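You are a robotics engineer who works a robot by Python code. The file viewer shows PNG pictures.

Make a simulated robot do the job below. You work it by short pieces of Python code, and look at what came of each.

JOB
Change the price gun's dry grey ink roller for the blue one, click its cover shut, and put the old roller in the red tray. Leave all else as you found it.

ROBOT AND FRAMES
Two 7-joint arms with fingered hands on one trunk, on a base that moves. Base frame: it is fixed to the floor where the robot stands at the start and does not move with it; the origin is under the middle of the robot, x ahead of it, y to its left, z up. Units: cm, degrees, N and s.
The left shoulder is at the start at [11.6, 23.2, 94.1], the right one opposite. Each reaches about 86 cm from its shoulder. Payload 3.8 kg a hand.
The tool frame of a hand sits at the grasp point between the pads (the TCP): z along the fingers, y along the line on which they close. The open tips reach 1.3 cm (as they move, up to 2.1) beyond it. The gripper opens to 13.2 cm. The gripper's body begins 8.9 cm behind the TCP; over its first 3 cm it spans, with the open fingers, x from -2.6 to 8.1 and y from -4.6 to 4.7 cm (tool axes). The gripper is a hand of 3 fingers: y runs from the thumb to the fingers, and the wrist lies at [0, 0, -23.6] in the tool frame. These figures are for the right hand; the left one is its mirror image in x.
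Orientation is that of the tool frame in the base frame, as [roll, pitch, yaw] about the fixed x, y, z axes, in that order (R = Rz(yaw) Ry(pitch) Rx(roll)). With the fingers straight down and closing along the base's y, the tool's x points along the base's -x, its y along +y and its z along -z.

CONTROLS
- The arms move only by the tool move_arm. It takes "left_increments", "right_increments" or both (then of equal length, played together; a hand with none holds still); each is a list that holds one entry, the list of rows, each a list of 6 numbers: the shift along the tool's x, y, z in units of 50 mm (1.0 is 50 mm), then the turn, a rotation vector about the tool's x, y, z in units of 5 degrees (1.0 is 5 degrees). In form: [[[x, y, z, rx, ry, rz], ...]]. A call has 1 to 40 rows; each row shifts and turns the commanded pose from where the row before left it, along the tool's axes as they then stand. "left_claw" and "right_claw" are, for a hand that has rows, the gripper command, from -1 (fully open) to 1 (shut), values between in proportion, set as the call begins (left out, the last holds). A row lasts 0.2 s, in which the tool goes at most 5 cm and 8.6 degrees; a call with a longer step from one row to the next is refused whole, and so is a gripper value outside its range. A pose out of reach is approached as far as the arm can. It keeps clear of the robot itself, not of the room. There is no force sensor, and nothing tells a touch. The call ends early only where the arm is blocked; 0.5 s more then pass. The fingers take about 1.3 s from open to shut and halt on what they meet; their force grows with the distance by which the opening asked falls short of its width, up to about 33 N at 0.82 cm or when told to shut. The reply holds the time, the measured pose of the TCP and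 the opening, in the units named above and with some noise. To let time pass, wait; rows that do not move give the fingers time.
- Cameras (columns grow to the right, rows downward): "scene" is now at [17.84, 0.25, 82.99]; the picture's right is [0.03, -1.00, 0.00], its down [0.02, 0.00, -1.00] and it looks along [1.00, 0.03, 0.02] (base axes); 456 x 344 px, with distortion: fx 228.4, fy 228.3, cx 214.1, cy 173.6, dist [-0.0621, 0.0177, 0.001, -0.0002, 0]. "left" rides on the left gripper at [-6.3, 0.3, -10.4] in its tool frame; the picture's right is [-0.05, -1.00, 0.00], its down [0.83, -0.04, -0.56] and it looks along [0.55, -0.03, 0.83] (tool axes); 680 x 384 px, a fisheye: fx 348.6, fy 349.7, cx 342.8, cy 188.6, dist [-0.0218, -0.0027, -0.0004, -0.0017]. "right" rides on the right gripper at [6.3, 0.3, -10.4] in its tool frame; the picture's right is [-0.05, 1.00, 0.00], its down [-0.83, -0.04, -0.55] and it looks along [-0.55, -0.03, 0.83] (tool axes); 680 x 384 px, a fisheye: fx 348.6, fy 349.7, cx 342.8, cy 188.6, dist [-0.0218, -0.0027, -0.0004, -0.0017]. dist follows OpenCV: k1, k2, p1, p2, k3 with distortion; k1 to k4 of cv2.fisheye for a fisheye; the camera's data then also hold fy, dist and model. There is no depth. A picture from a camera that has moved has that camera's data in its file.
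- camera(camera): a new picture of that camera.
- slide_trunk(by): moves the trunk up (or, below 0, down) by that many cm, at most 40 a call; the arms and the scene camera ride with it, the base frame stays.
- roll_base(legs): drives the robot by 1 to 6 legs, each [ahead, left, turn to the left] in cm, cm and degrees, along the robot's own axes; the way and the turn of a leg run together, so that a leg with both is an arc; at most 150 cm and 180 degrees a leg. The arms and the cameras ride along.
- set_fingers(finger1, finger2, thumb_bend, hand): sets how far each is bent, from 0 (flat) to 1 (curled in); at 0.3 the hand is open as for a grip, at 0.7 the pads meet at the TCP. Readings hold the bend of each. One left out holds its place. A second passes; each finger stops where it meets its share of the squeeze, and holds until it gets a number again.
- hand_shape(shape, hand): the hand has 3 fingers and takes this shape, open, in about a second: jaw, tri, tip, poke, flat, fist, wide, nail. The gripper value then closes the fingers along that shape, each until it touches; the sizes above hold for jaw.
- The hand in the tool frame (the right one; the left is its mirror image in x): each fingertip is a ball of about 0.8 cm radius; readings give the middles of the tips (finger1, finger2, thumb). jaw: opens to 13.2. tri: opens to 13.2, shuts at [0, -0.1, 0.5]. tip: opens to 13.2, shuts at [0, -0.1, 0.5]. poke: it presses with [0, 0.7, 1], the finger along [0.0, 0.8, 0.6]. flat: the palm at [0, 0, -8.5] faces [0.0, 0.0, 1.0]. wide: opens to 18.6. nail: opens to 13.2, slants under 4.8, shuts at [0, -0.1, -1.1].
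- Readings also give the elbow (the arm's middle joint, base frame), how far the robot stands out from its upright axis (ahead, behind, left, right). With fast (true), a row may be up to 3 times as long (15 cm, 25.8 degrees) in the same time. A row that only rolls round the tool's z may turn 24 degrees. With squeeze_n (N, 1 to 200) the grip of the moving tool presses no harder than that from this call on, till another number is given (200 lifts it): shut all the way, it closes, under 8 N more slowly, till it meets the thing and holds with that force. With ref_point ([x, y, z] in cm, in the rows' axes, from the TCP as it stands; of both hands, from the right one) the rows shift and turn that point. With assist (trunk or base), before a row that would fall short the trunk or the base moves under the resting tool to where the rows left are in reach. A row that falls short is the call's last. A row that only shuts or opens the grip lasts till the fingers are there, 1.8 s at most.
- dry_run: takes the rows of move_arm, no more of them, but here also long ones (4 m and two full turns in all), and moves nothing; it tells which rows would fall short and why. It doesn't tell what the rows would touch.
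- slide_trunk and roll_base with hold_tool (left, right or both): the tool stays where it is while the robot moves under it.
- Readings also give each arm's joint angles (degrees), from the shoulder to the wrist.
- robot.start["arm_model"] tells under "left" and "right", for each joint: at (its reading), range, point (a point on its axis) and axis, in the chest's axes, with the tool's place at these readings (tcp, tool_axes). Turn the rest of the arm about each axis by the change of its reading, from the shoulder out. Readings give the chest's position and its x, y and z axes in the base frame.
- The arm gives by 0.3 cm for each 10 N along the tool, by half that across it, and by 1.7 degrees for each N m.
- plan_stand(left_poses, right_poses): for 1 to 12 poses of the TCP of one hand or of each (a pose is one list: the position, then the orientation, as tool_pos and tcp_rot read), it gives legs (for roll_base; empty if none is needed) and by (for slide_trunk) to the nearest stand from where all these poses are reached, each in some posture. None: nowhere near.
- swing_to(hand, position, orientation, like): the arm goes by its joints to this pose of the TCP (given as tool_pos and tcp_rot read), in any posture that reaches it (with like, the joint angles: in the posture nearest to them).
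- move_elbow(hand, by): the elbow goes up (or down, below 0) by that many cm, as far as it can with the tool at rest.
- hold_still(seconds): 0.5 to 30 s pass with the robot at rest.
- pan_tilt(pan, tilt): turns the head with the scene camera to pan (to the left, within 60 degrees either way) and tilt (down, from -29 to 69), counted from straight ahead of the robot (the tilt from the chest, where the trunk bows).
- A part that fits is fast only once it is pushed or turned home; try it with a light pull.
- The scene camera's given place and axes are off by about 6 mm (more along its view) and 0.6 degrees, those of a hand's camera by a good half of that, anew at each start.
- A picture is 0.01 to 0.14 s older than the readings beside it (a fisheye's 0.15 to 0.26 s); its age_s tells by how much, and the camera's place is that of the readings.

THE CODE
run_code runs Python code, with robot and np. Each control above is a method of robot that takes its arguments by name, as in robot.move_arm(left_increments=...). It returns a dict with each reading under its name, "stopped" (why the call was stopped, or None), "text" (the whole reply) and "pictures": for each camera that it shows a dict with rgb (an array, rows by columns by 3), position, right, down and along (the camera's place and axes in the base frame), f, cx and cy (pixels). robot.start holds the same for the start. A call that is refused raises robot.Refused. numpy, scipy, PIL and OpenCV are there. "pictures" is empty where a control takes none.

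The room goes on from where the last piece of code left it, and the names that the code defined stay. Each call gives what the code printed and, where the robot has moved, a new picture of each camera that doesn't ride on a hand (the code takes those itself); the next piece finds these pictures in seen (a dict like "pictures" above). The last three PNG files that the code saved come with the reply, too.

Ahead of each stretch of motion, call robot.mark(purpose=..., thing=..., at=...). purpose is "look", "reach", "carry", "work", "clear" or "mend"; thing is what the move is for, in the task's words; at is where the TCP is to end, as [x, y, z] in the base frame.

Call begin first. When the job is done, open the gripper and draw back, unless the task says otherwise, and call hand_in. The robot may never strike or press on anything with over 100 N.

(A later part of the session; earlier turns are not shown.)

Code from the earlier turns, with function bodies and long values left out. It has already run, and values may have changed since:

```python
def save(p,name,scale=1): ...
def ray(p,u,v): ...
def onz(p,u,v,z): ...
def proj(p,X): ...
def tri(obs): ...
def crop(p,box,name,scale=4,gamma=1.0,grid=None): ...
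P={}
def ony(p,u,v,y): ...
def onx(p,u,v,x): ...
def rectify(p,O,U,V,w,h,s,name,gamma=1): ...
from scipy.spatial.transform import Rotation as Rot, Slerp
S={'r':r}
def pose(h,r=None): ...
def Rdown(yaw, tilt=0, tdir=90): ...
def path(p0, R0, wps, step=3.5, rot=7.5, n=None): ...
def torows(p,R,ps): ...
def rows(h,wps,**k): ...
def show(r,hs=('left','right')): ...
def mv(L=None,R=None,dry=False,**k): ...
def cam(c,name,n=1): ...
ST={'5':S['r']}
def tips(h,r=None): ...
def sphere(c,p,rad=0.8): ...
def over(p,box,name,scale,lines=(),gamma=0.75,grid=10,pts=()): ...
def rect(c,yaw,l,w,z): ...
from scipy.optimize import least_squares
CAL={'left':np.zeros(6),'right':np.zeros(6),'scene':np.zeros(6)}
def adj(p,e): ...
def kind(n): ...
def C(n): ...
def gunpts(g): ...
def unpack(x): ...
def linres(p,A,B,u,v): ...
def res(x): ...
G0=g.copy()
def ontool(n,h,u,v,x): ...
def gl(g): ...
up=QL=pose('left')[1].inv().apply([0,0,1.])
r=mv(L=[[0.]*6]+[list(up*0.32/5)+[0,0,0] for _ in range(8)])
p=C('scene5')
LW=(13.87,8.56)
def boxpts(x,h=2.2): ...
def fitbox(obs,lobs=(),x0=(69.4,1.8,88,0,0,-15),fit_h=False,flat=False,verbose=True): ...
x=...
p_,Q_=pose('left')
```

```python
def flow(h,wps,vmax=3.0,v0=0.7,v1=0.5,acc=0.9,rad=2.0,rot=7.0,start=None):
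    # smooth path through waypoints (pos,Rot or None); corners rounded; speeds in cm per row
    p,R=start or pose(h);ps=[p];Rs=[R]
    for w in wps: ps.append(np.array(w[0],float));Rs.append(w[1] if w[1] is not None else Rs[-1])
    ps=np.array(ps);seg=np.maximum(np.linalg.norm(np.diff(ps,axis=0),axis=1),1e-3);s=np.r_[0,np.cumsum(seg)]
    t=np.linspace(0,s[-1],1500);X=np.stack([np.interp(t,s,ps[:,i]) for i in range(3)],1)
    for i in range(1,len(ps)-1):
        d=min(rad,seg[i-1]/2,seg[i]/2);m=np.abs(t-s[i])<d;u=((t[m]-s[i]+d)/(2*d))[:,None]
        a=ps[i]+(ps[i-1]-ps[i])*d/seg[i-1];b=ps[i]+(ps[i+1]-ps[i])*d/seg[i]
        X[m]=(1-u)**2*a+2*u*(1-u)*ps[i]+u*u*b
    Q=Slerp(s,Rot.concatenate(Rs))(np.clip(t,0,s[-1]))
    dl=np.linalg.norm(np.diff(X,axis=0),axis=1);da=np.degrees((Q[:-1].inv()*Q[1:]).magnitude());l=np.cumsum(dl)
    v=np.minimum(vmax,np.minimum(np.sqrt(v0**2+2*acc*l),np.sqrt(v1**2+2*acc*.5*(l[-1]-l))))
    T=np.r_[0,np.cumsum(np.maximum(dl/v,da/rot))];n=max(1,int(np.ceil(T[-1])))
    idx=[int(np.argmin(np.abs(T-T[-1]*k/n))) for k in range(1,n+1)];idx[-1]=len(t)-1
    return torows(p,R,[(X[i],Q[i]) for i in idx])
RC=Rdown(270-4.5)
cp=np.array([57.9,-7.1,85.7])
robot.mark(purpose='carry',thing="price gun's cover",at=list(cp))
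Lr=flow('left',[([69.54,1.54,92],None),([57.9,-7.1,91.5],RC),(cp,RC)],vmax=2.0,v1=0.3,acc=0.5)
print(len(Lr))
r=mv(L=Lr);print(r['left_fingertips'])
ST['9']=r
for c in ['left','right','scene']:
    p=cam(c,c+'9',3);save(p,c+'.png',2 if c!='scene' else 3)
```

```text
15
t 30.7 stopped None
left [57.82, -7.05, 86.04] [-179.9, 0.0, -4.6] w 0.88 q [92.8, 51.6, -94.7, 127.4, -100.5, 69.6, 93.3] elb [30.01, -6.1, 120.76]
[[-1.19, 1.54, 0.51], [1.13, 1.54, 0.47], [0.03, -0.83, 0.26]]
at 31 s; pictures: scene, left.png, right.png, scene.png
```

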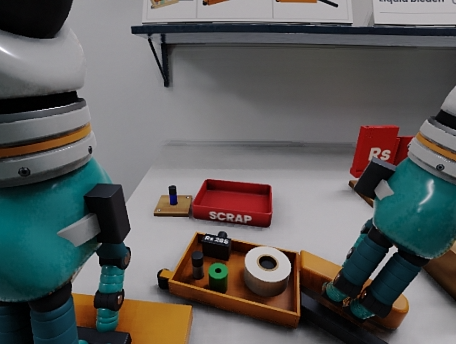

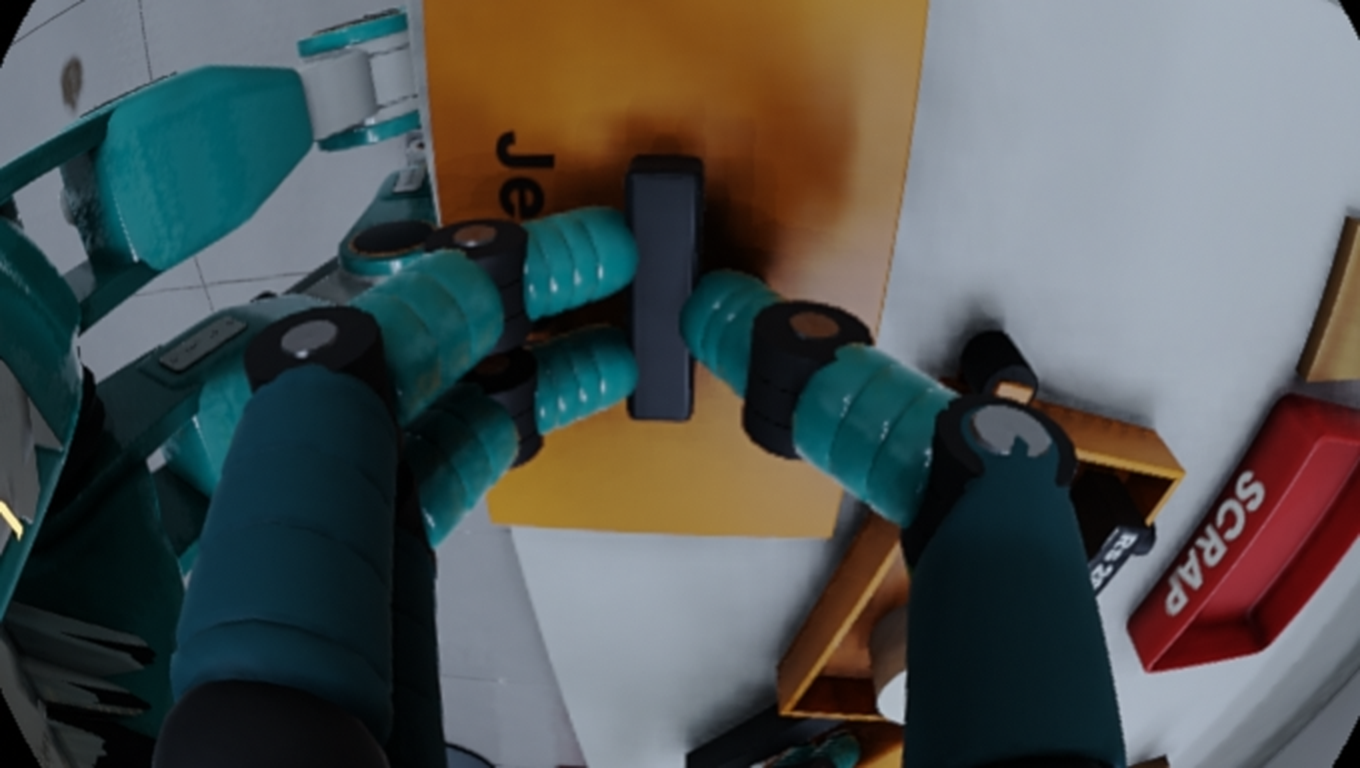

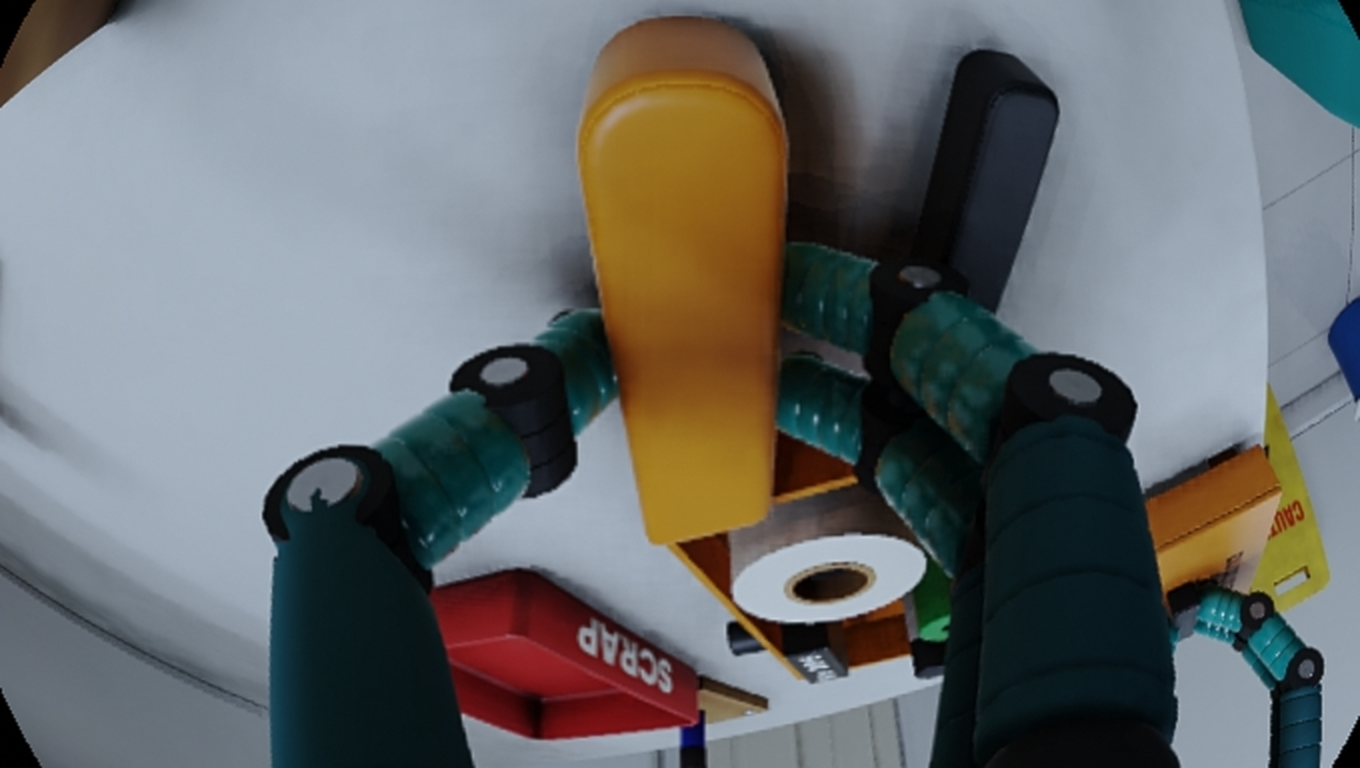

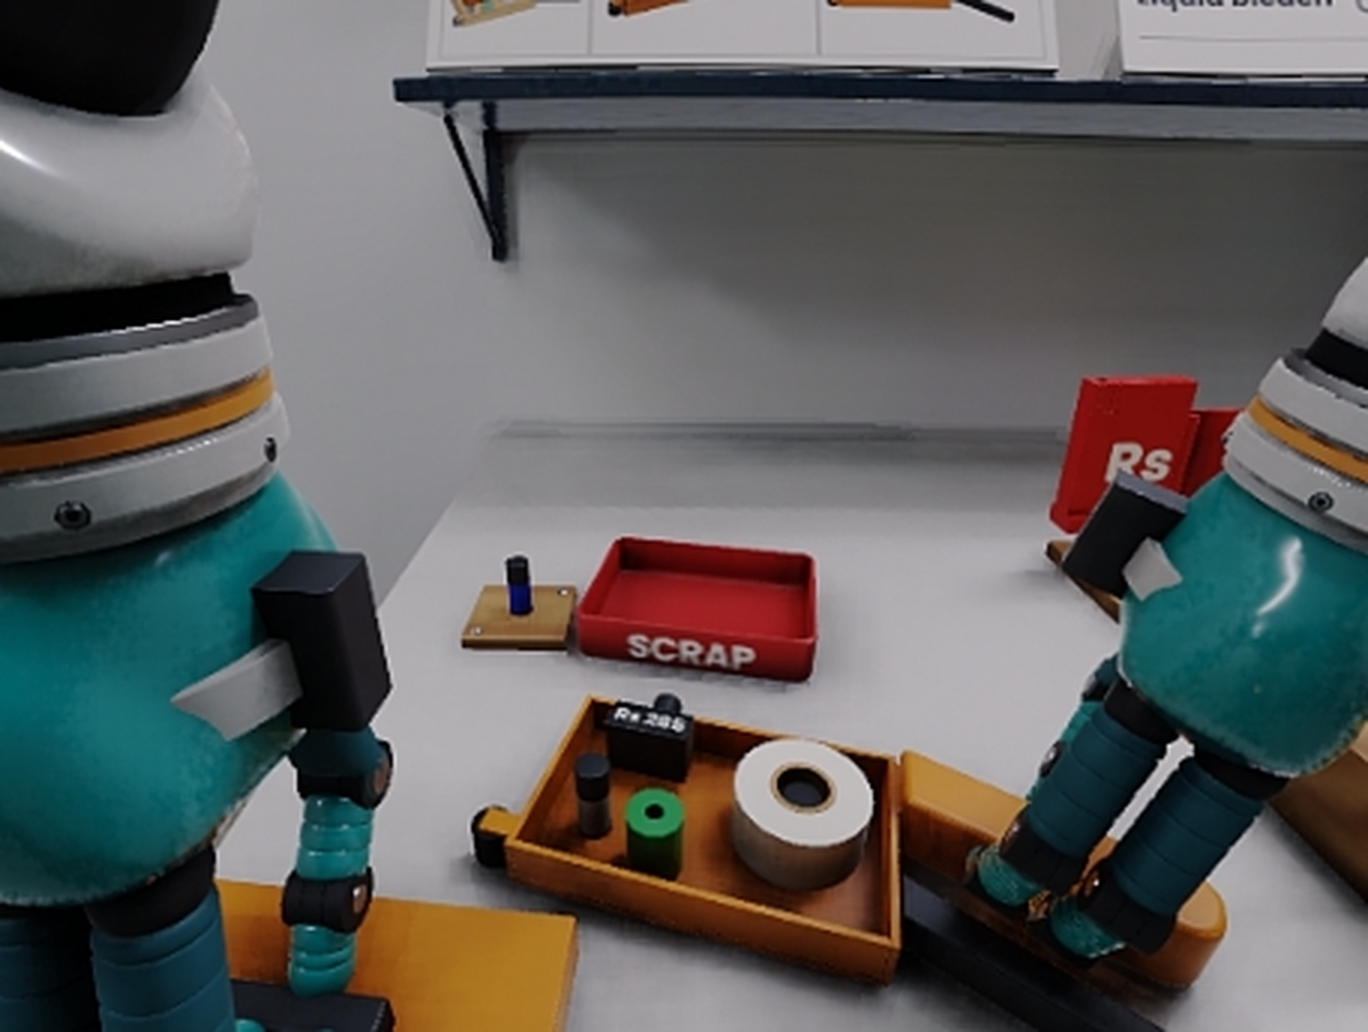

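```python
crop(P['right9'],(560,200,680,330),'a.png',9,0.6,10)
crop(P['scene9'],(150,222,310,335),'b.png',8,0.55,10)
crop(P['right9'],(350,250,500,350),'c.png',8,0.55,10)
```

```text
at 31 s; pictures: a.png, b.png, c.png
```

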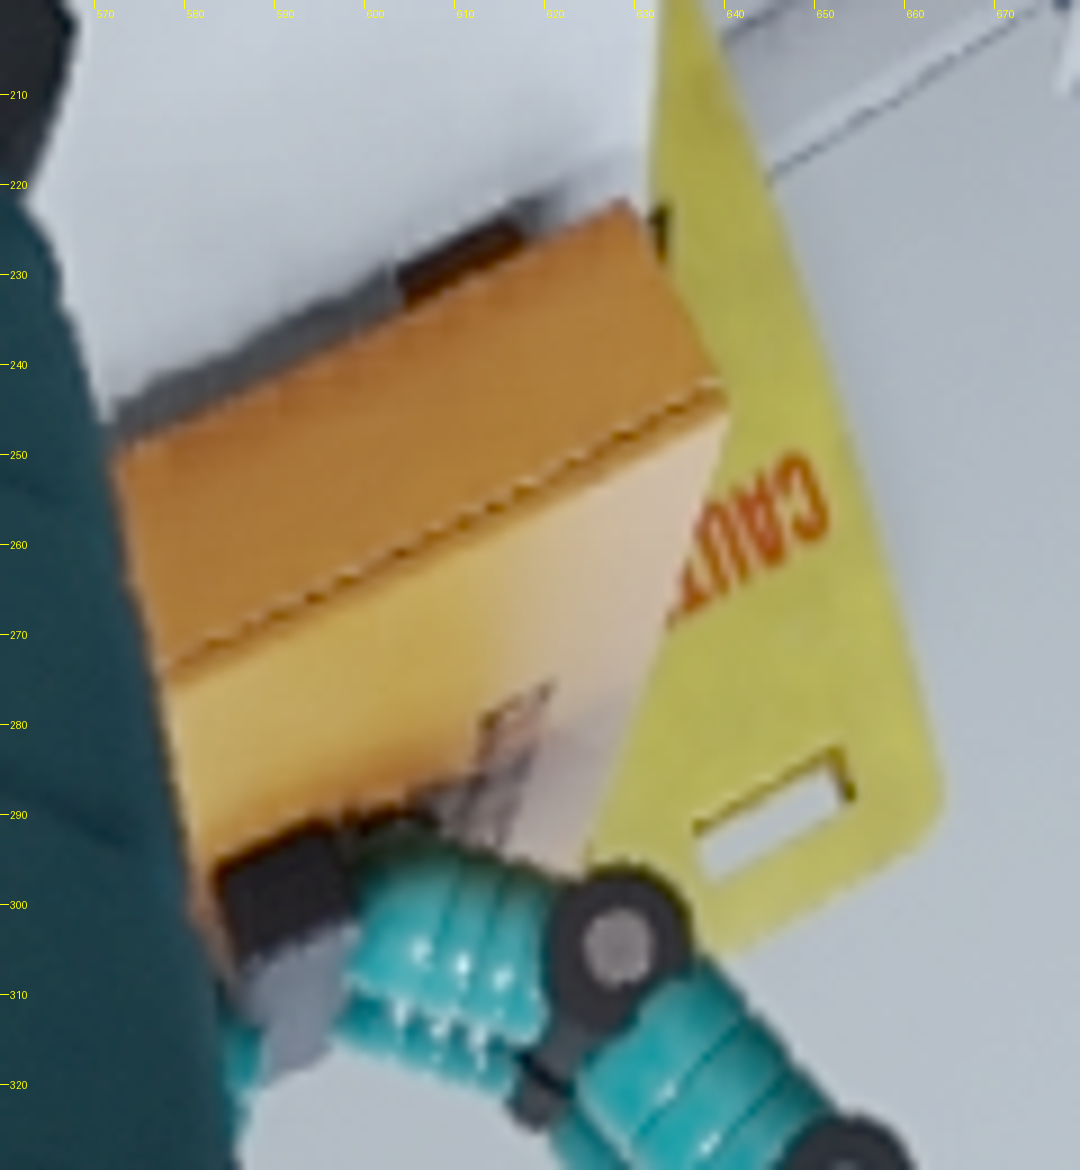

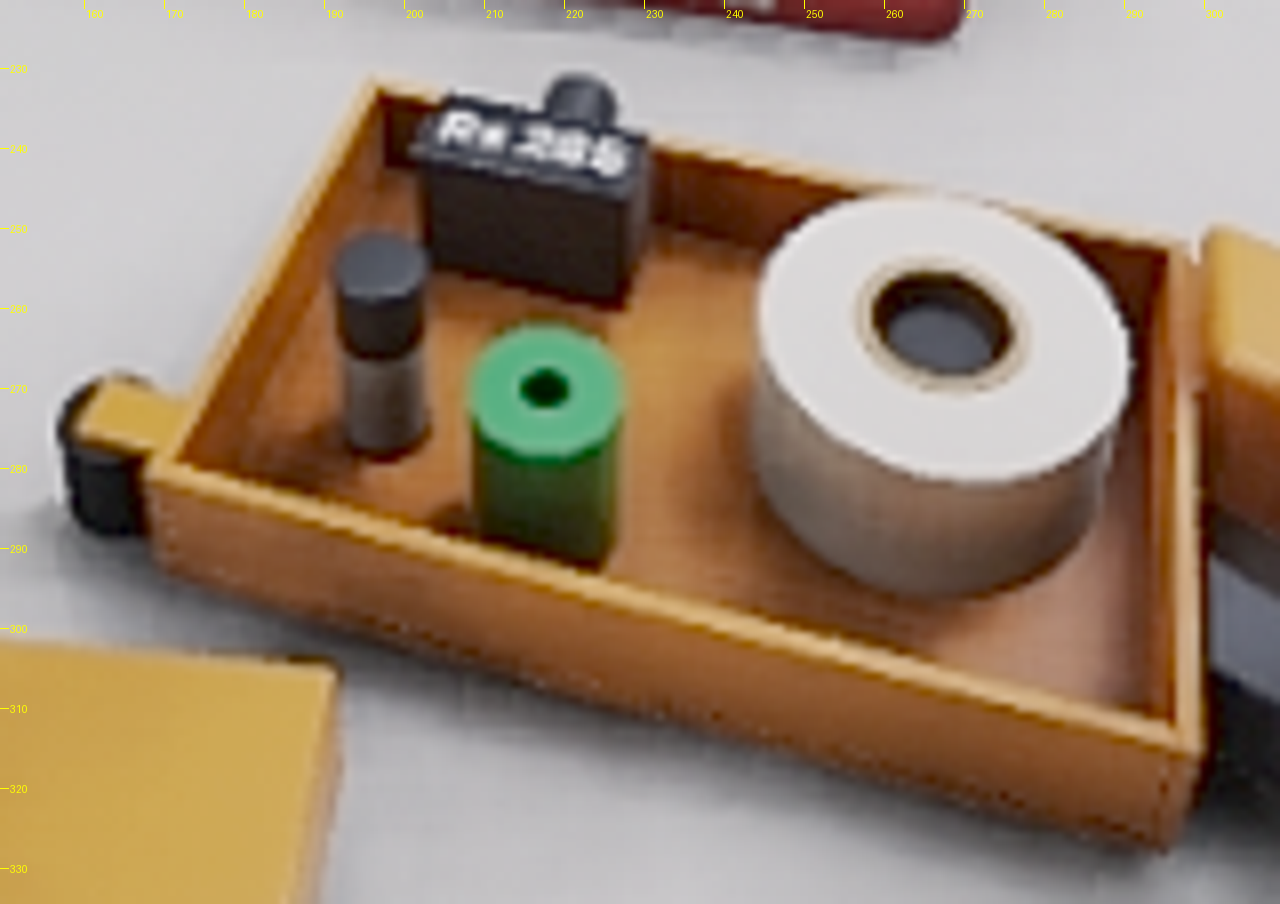

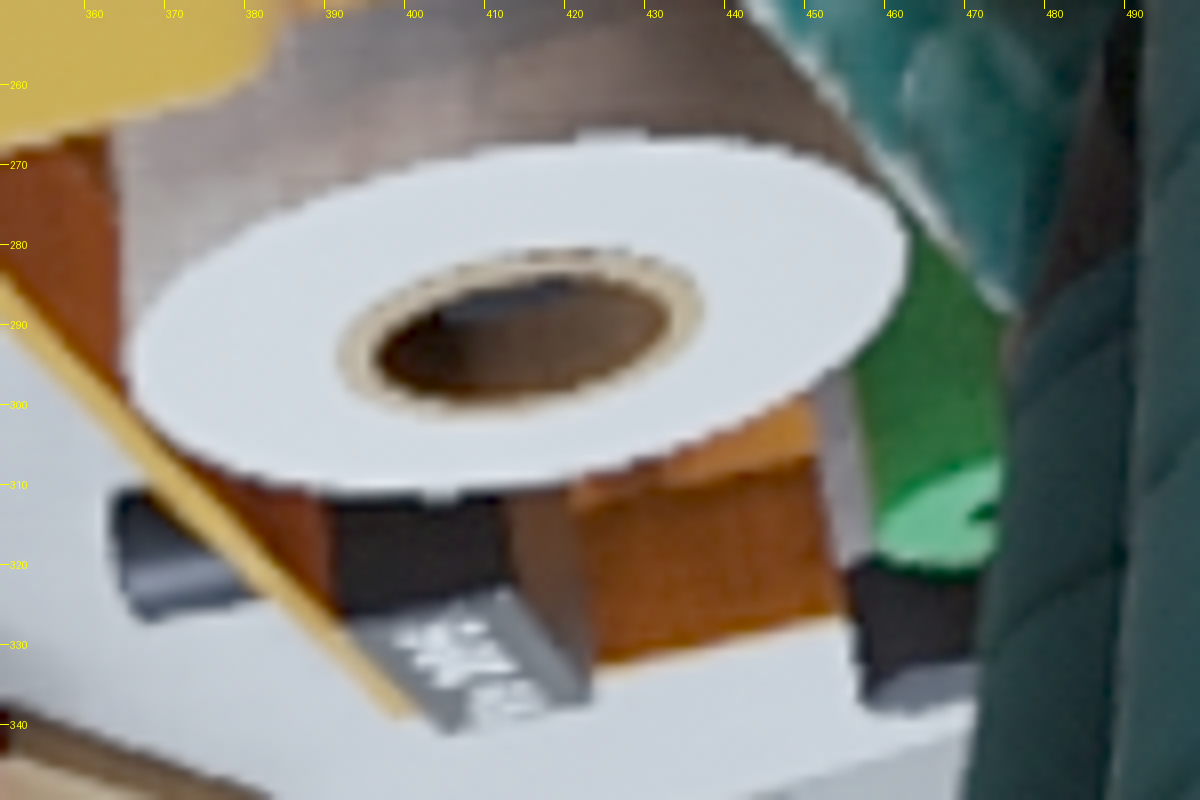

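```python
ps,pr=C('scene9'),C('right9')
xc=fitbox([('scene9','BR',191,305.7),('right9','oFR',629,221.5),('right9','FR',640.5,246),('left9','FR',245.2,260.6),('left9','BR',415,267.3)],[('left9','FL','FR',211,0),('left9','BL','BR',463.2,0),('right9','FR','BR',578,276),('scene9','BL','BR',150,301.7),('scene9','FR','BR',184.5,334)],x0=(57.8,-7,84.5,0,0,-4))
for z in (85.6,85.8,86.0): print('grey top',onz(ps,196.8,254.8,z))
print('grey bot front',onz(ps,197.3,278.7,82.3))
print('grey',tri([(ps,196.8,254.8),(pr,466,335)]))
print('green',tri([(ps,217.4,270),(pr,474,313)]),onz(ps,208,270.3,85.2),onz(ps,227,270.3,85.2))
print('head',tri([(ps,228.5,246),(pr,413,323)]),tri([(ps,201.5,241),(pr,423.5,337)]))
print('roll',tri([(ps,267.2,262),(pr,414.5,291)]))
print('rim',[onz(ps,*c,84.13) for c in [(167.3,280),(196,231),(299.5,316),(297.5,252)]])
print('tray',[onz(ps,*c,84.9) for c in [(192.5,205),(206.5,179),(272,184.5),(272,214)]])
```

```text
[57.43 -7.43 84.57  0.17  0.33 -3.97  2.2 ] cost 3.9 1.5
grey top [64.69  1.9  85.6 ]
grey top [64.72  1.7  85.8 ]
grey top [64.74  1.5  86.  ]
grey bot front [64.7   1.31 82.3 ]
grey (array([64.69,  1.92, 85.58]), [0.0, 0.0])
green (array([67.11,  0.33, 85.  ]), [0.01, 0.01]) [66.09  0.06 85.2 ] [68.17  0.13 85.2 ]
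head (array([68.44,  4.23, 84.84]), [0.03, 0.03]) (array([64.96,  5.15, 84.82]), [0.03, 0.03])
roll (array([72.88,  1.73, 84.83]), [0.04, 0.04])
rim [array([61.61, -0.51, 84.13]), array([63.93,  7.9 , 84.13]), array([75.02, -4.23, 84.13]), array([77.23,  4.17, 84.13])]
tray [array([62.82, 13.39, 84.9 ]), array([64.51, 22.83, 84.9 ]), array([77.14, 20.93, 84.9 ]), array([75.26, 11.29, 84.9 ])]
at 31 s; pictures: none, as the robot has not moved
```

```python
COVER_SET=(pose('left'),xc.copy())
RG=Rdown(190); gy=RG.apply([0,1,0])
G=np.array([64.69,1.92,85.58])
hov=G-0.33*gy; hov[2]=88.3
robot.mark(purpose='clear',thing="price gun's cover",at=[57.8,-7.05,86.0])
r=mv(L=[[0.]*6],left_claw=0.66)
print(r['left_fingertips'])
robot.mark(purpose='reach',thing='grey ink roller',at=list(hov))
p_,Q_=pose('left')
# the commanded height lies 0.3 cm under the measured one while the cover is pressed on the bench
Lr=flow('left',[(p_+[0,0,4.2],None),(hov+[-0.7,-1,1.6],RG),(hov,RG)],vmax=2.5,v0=0.5,v1=0.6,rad=1.5,rot=8)
print(len(Lr))
r=mv(L=Lr);print(r['left_fingertips'])
ST['10']=r
for c in ['left','right','scene']:
    p=cam(c,c+'10',3);save(p,c+'.png',2 if c!='scene' else 3)
```

```text
t 32.0 stopped None
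left [57.75, -7.09, 86.2] [-179.8, -0.1, -4.6] w 2.66 q [92.8, 51.5, -94.7, 127.4, -100.7, 69.6, 93.4] elb [30.04, -6.08, 120.43]
[[-1.27, 2.01, 0.43], [1.23, 1.87, 0.53], [-0.04, -2.07, 0.35]]
14
t 35.3 stopped None
left [65.08, 2.16, 87.59] [179.7, -0.1, -79.7] w 2.14 q [96.8, 38.2, -91.3, 101.5, -89.7, 71.8, 4.4] elb [37.38, -3.85, 120.47]
[[-1.2, 1.9, 0.57], [1.23, 1.87, 0.53], [0.0, -2.19, 0.43]]
at 35 s; pictures: scene, left.png, right.png, scene.png
```

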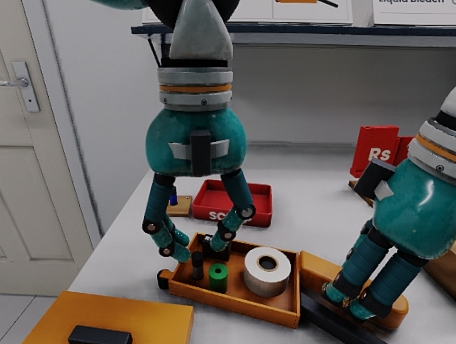

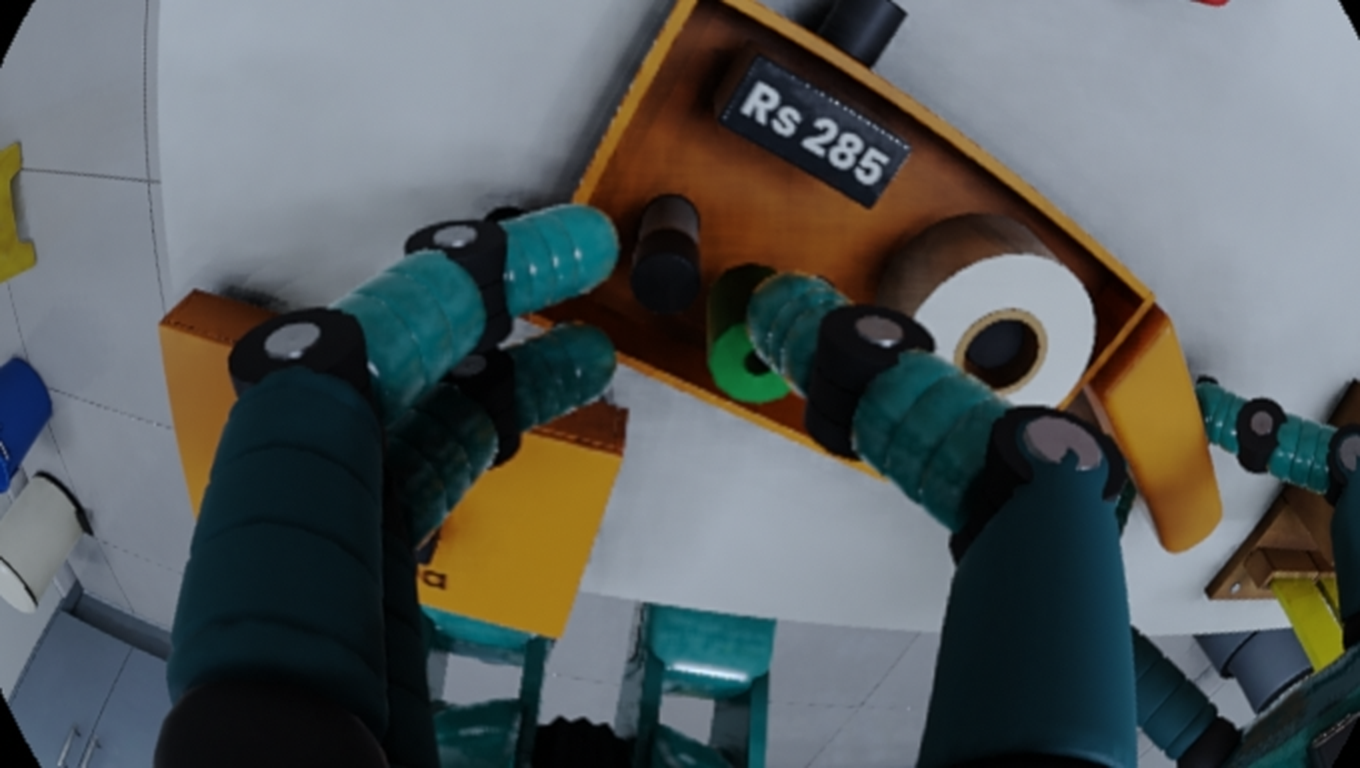

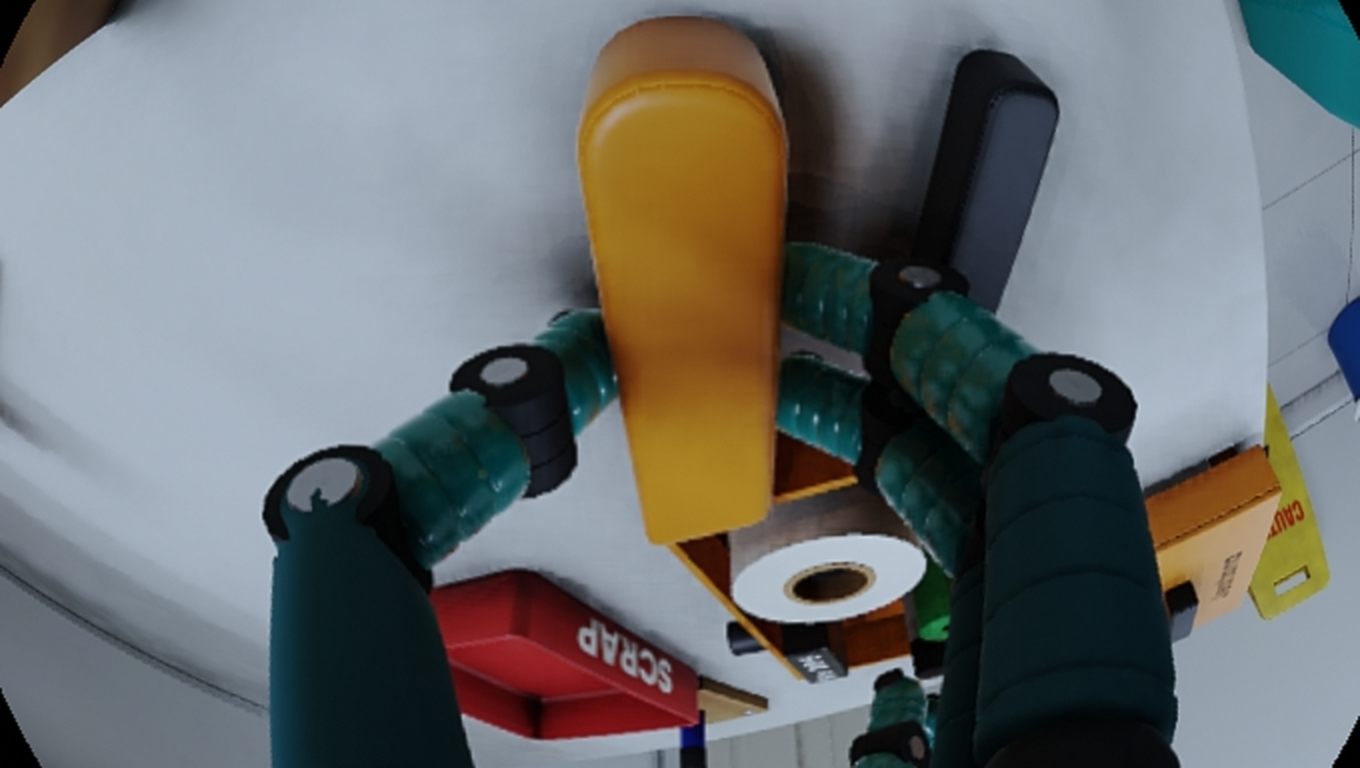

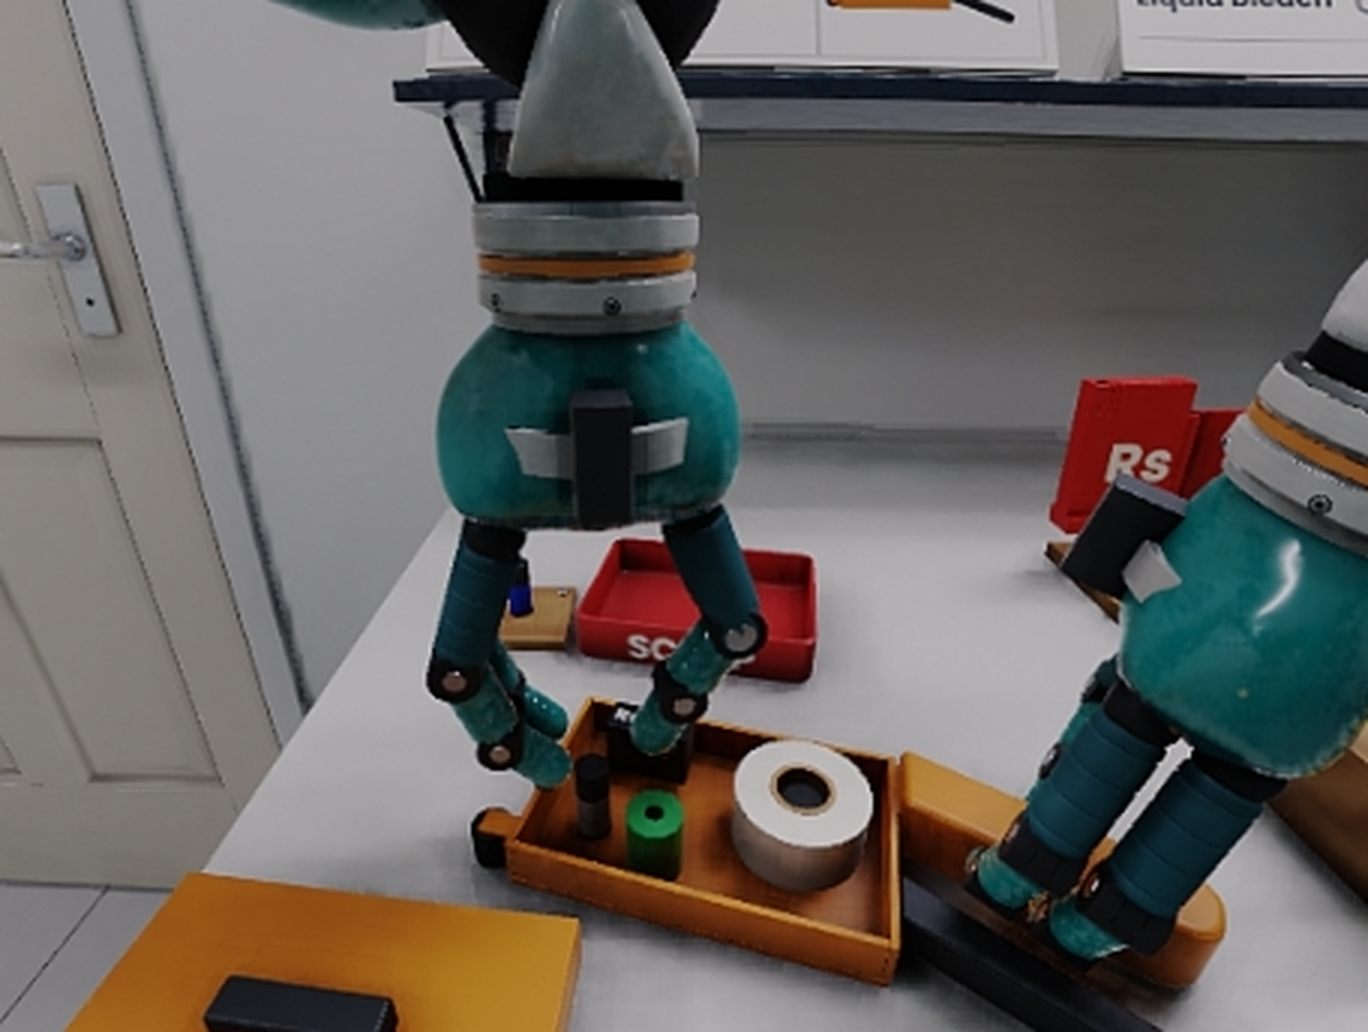

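```python
def circ(c,r,z=None,ax=None):
    t=np.linspace(0,2*np.pi,40);c=np.array(c,float).copy()
    if z is not None:c[2]=z
    return c+r*np.stack([np.cos(t),np.sin(t),0*t],1)
T=list(tips('left'))
M=[circ(G,.63),circ(G,.63,84.2),circ(G,.63,82.3),circ([67.11,.33,85],1.05),rect(G0[:2],G0[2],*LW,84.13)]
for c,box,sc,nm in [('left',(255,70,425,220),7,'a.png'),('right',(410,290,490,384),9,'b.png'),('scene',(150,215,240,300),11,'c.png')]:
    p=C(c+'10');over(p,box,nm,sc,[sphere(t,p) for t in T]+M,grid=10,gamma=0.5)
```

```text
at 35 s; pictures: a.png, b.png, c.png
```

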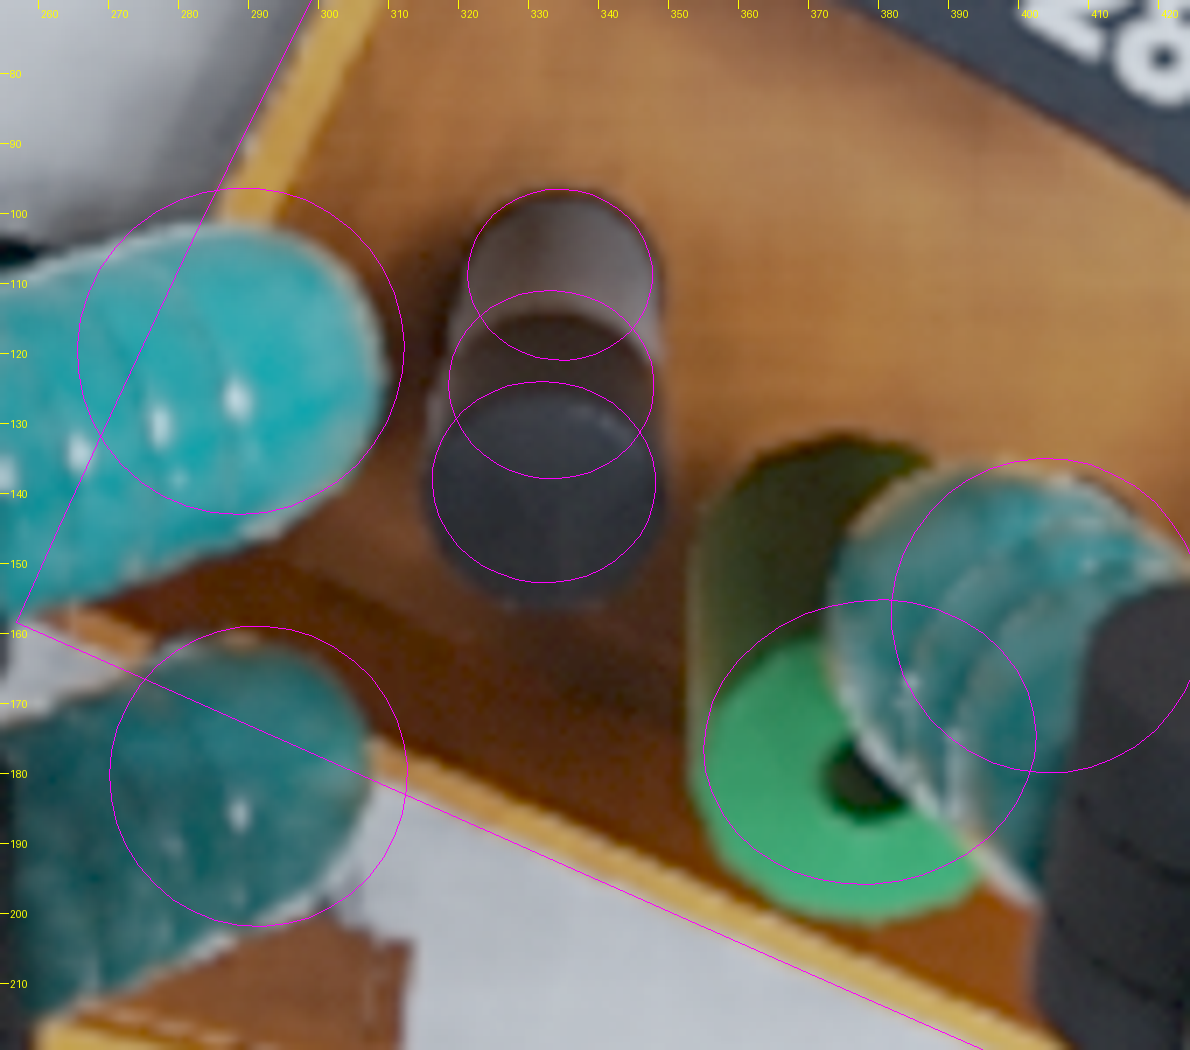

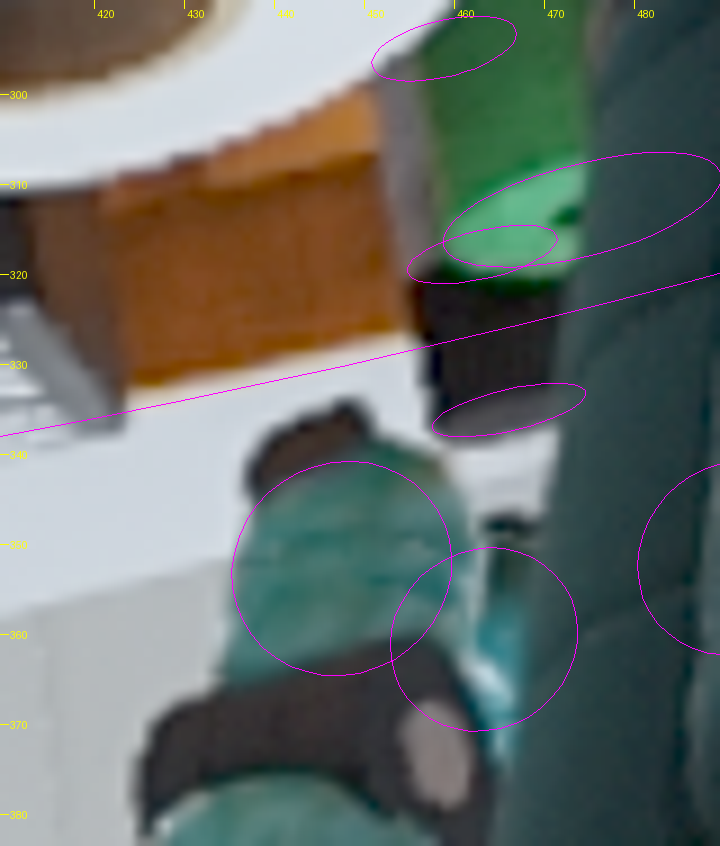

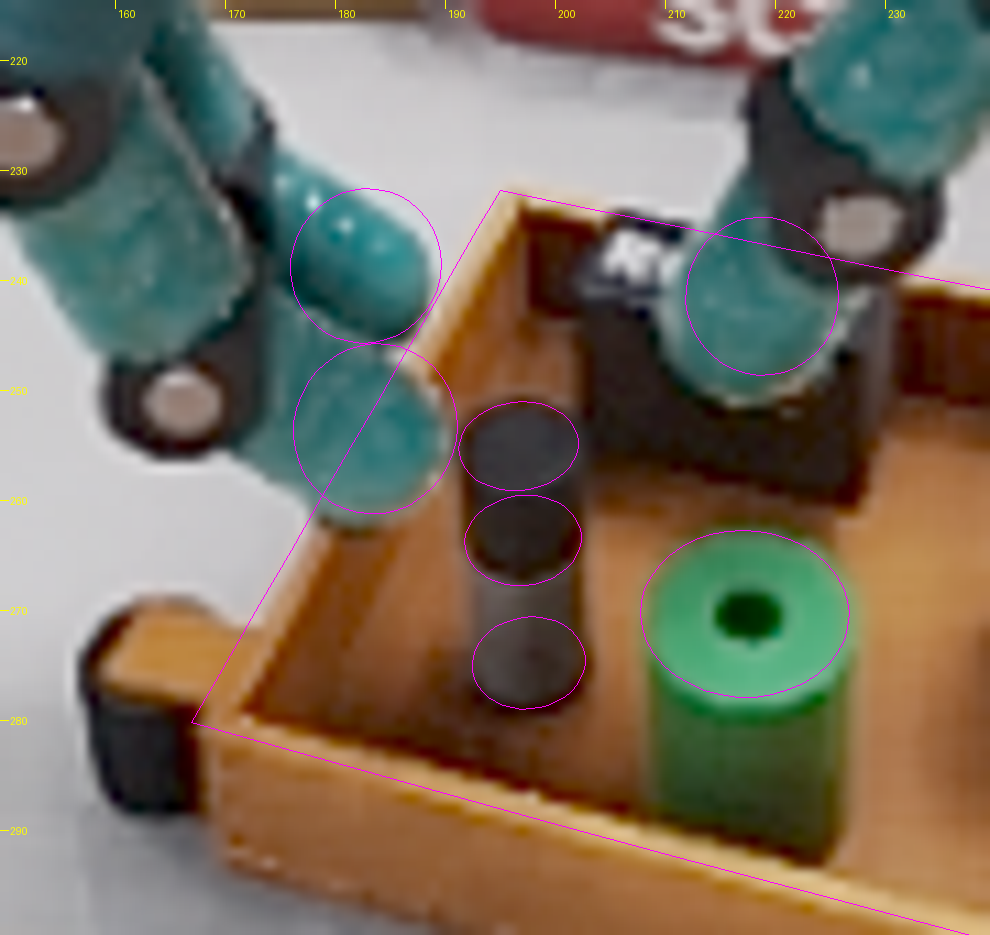

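```python
pl,ps,pr=C('left10'),C('scene10'),C('right10')
X,e=tri([(pl,331.7,141.5),(ps,196.9,254.9),(pr,466,335)]);print(X,e)
print(tri([(pl,331.7,141.5),(ps,196.9,254.9)]),tri([(pl,376.6,181),(ps,217.5,270.4)]))
p_,Q_=pose('left');print('in tool',Q_.inv().apply(X-p_), Q_.inv().apply(onz(pl,331.7,141.5,X[2])-p_))
print('dia',np.linalg.norm(onz(pl,314.3,141.5,X[2])-onz(pl,349.3,141.5,X[2])))
print('f1',ontool('left10','left',287,124,-1.2),'f2',ontool('left10','left',287,182,1.2),'th',ontool('left10','left',395,159,0))
print('wall in',[Q_.inv().apply(onz(pl,*c,84.13)-p_) for c in [(293.5,100),(308,70)]])
print(P['left10']['position'], p_+Q_.apply([-6.3,.3,-10.4]))
```

```text
[64.72  1.87 85.62] [0.06, 0.02, 0.05]
(array([64.71,  1.84, 85.67]), [0.02, 0.02]) (array([67.1 ,  0.15, 85.13]), [0.05, 0.05])
in tool [0.22 0.4  1.97] [0.27 0.43 1.98]
dia 1.3813728257430693
f1 [-1.2   1.91  0.19] f2 [1.2  2.01 0.36] th [ 0.   -1.84  0.28]
wall in [array([-0.88,  2.12,  3.47]), array([-2.21,  1.52,  3.46])]
[63.6   8.19 97.99] [63.71  8.33 97.98]
at 35 s; pictures: none, as the robot has not moved
```

```python
def T_(x=0,y=0,z=0,rx=0,ry=0,rz=0): return [x/5,y/5,z/5,rx/5,ry/5,rz/5]
robot.mark(purpose='reach',thing='grey ink roller',at=[65.03,1.92,85.6])
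r=mv(L=[T_(.12,.04,.15),T_(.12,.04,.25),T_(z=.4),T_(z=.45),T_(z=.4),T_(z=.33)],left_claw=0.80);print(r['left_fingertips'])
ST['11']=r
for c in ['left','right','scene']: p=cam(c,c+'11',3)
crop(P['left11'],(255,70,425,220),'a.png',7,0.5,10)
crop(P['right11'],(410,290,490,384),'b.png',9,0.5,10)
crop(P['scene11'],(150,215,240,300),'c.png',11,0.5,10)
```

```text
t 37.0 stopped None
left [65.34, 1.84, 86.72] [179.8, 0.4, -79.6] w 1.54 q [96.0, 37.5, -91.8, 101.4, -91.2, 71.1, 5.2] elb [37.72, -3.62, 120.25]
[[-1.17, 0.91, 0.07], [1.27, 1.57, 0.53], [-0.02, -1.64, 0.39]]
at 37 s; pictures: scene, a.png, b.png, c.png
```

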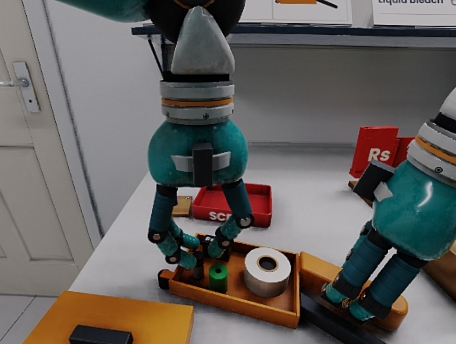

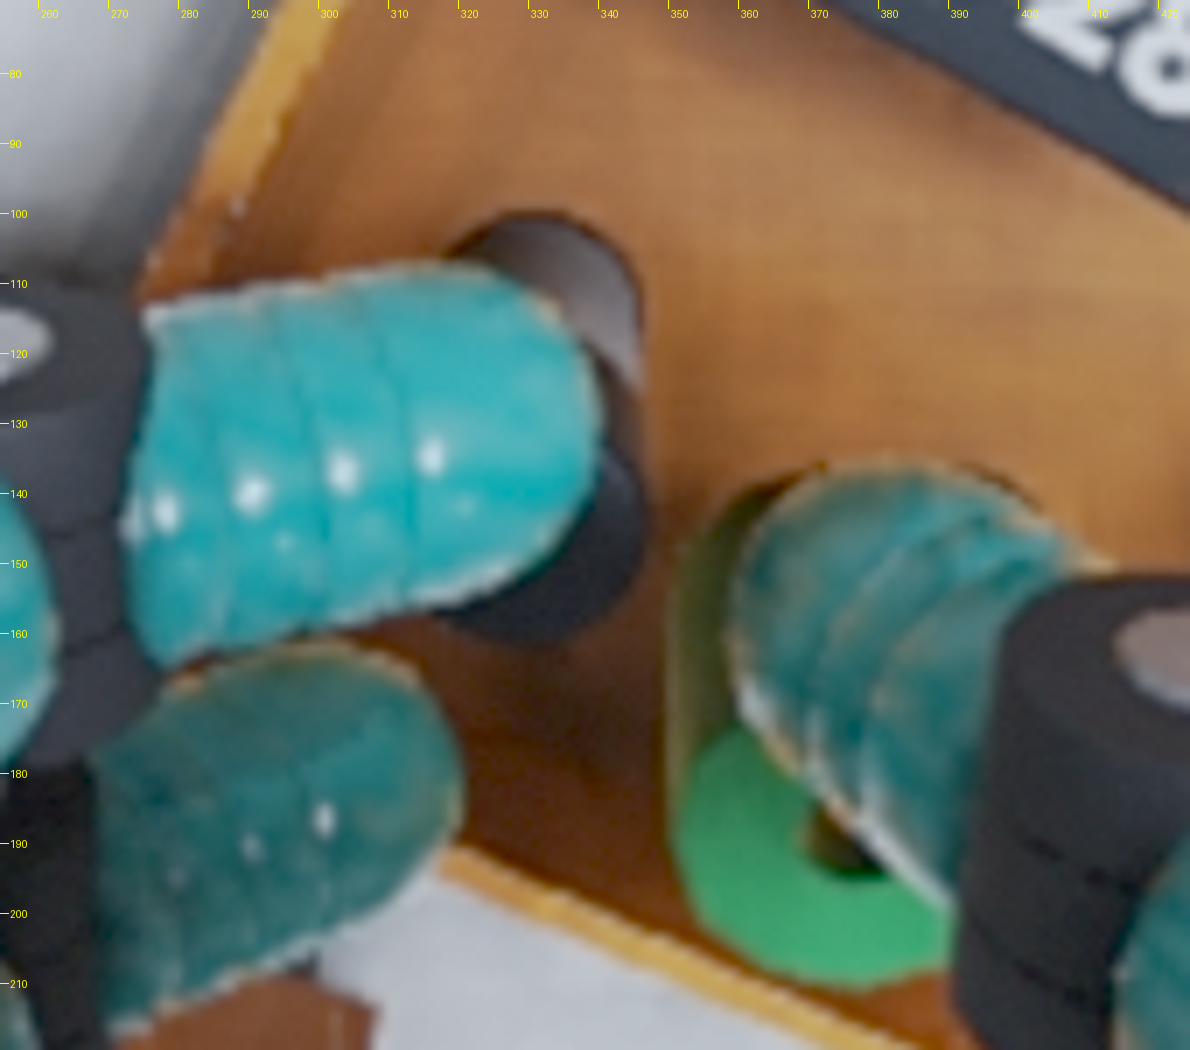

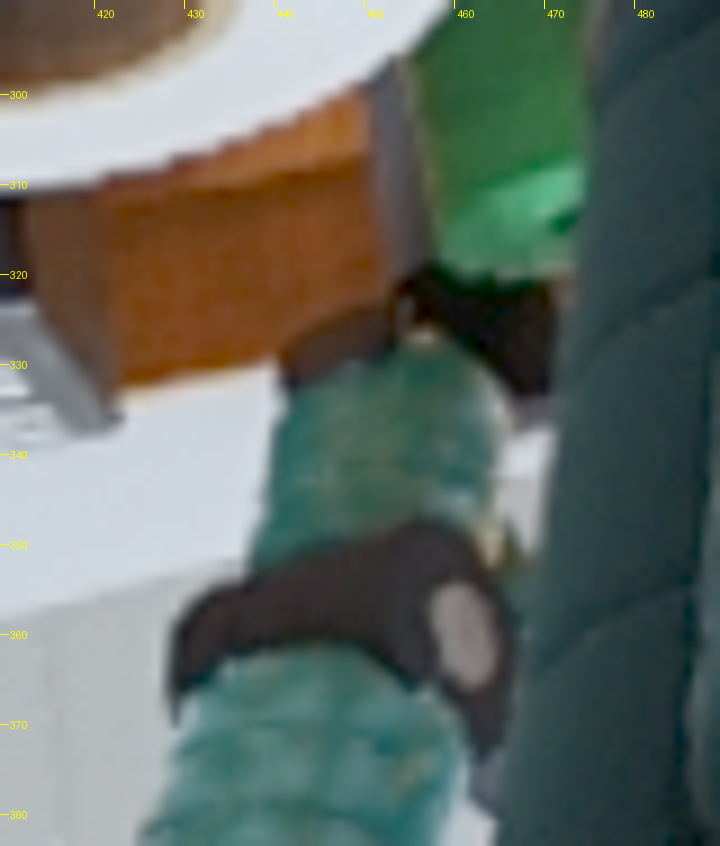

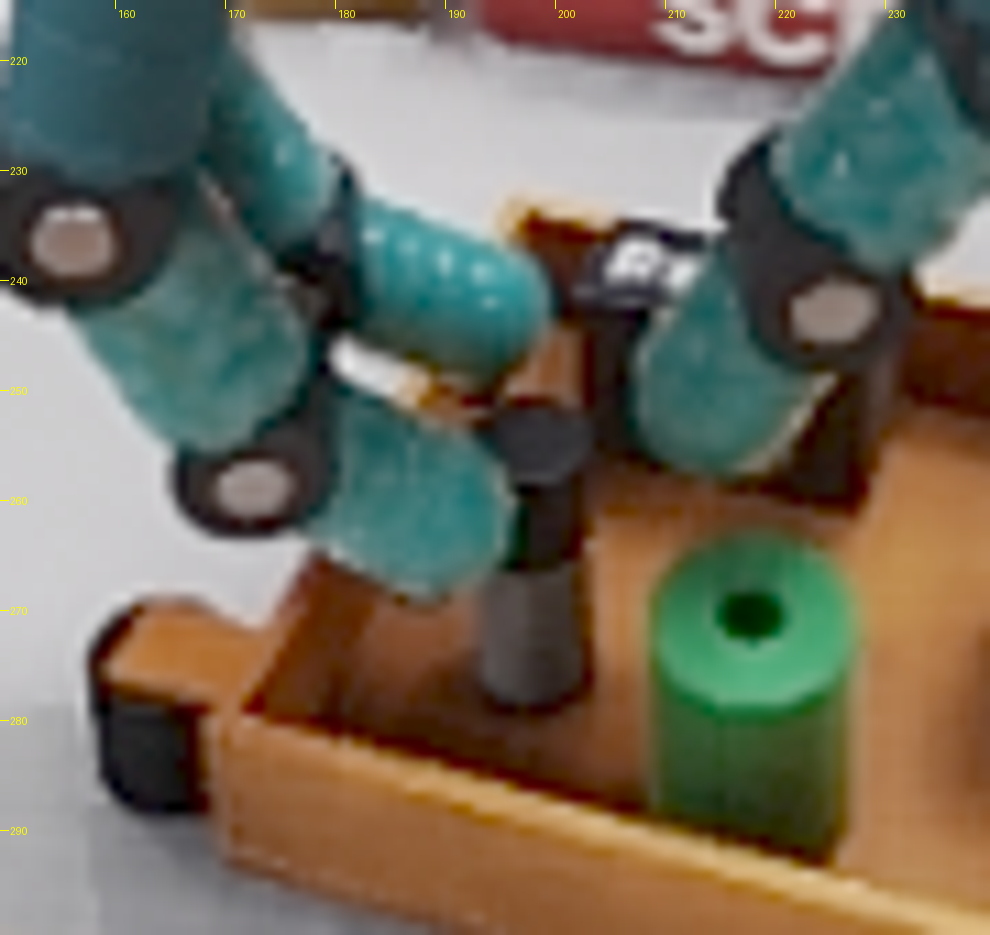

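```python
p_,Q_=pose('left');pl=C('left11')
print('roller in tool',Q_.inv().apply(onz(pl,329,145,85.62)-p_), Q_.inv().apply(np.array([64.72,1.87,85.62])-p_))
print(S['r']['left_bend'])
crop(P['left5'],(265,265,340,330),'a.png',12,0.6,5)
crop(P['scene11'],(172,225,228,272),'b.png',20,0.45,5)
crop(P['right9'],(578,280,642,325),'c.png',16,0.45,5)
```

```text
roller in tool [-0.16  0.5   1.1 ] [-0.13  0.6   1.1 ]
[0.71, 0.66, 0.66]
at 37 s; pictures: a.png, b.png, c.png
```

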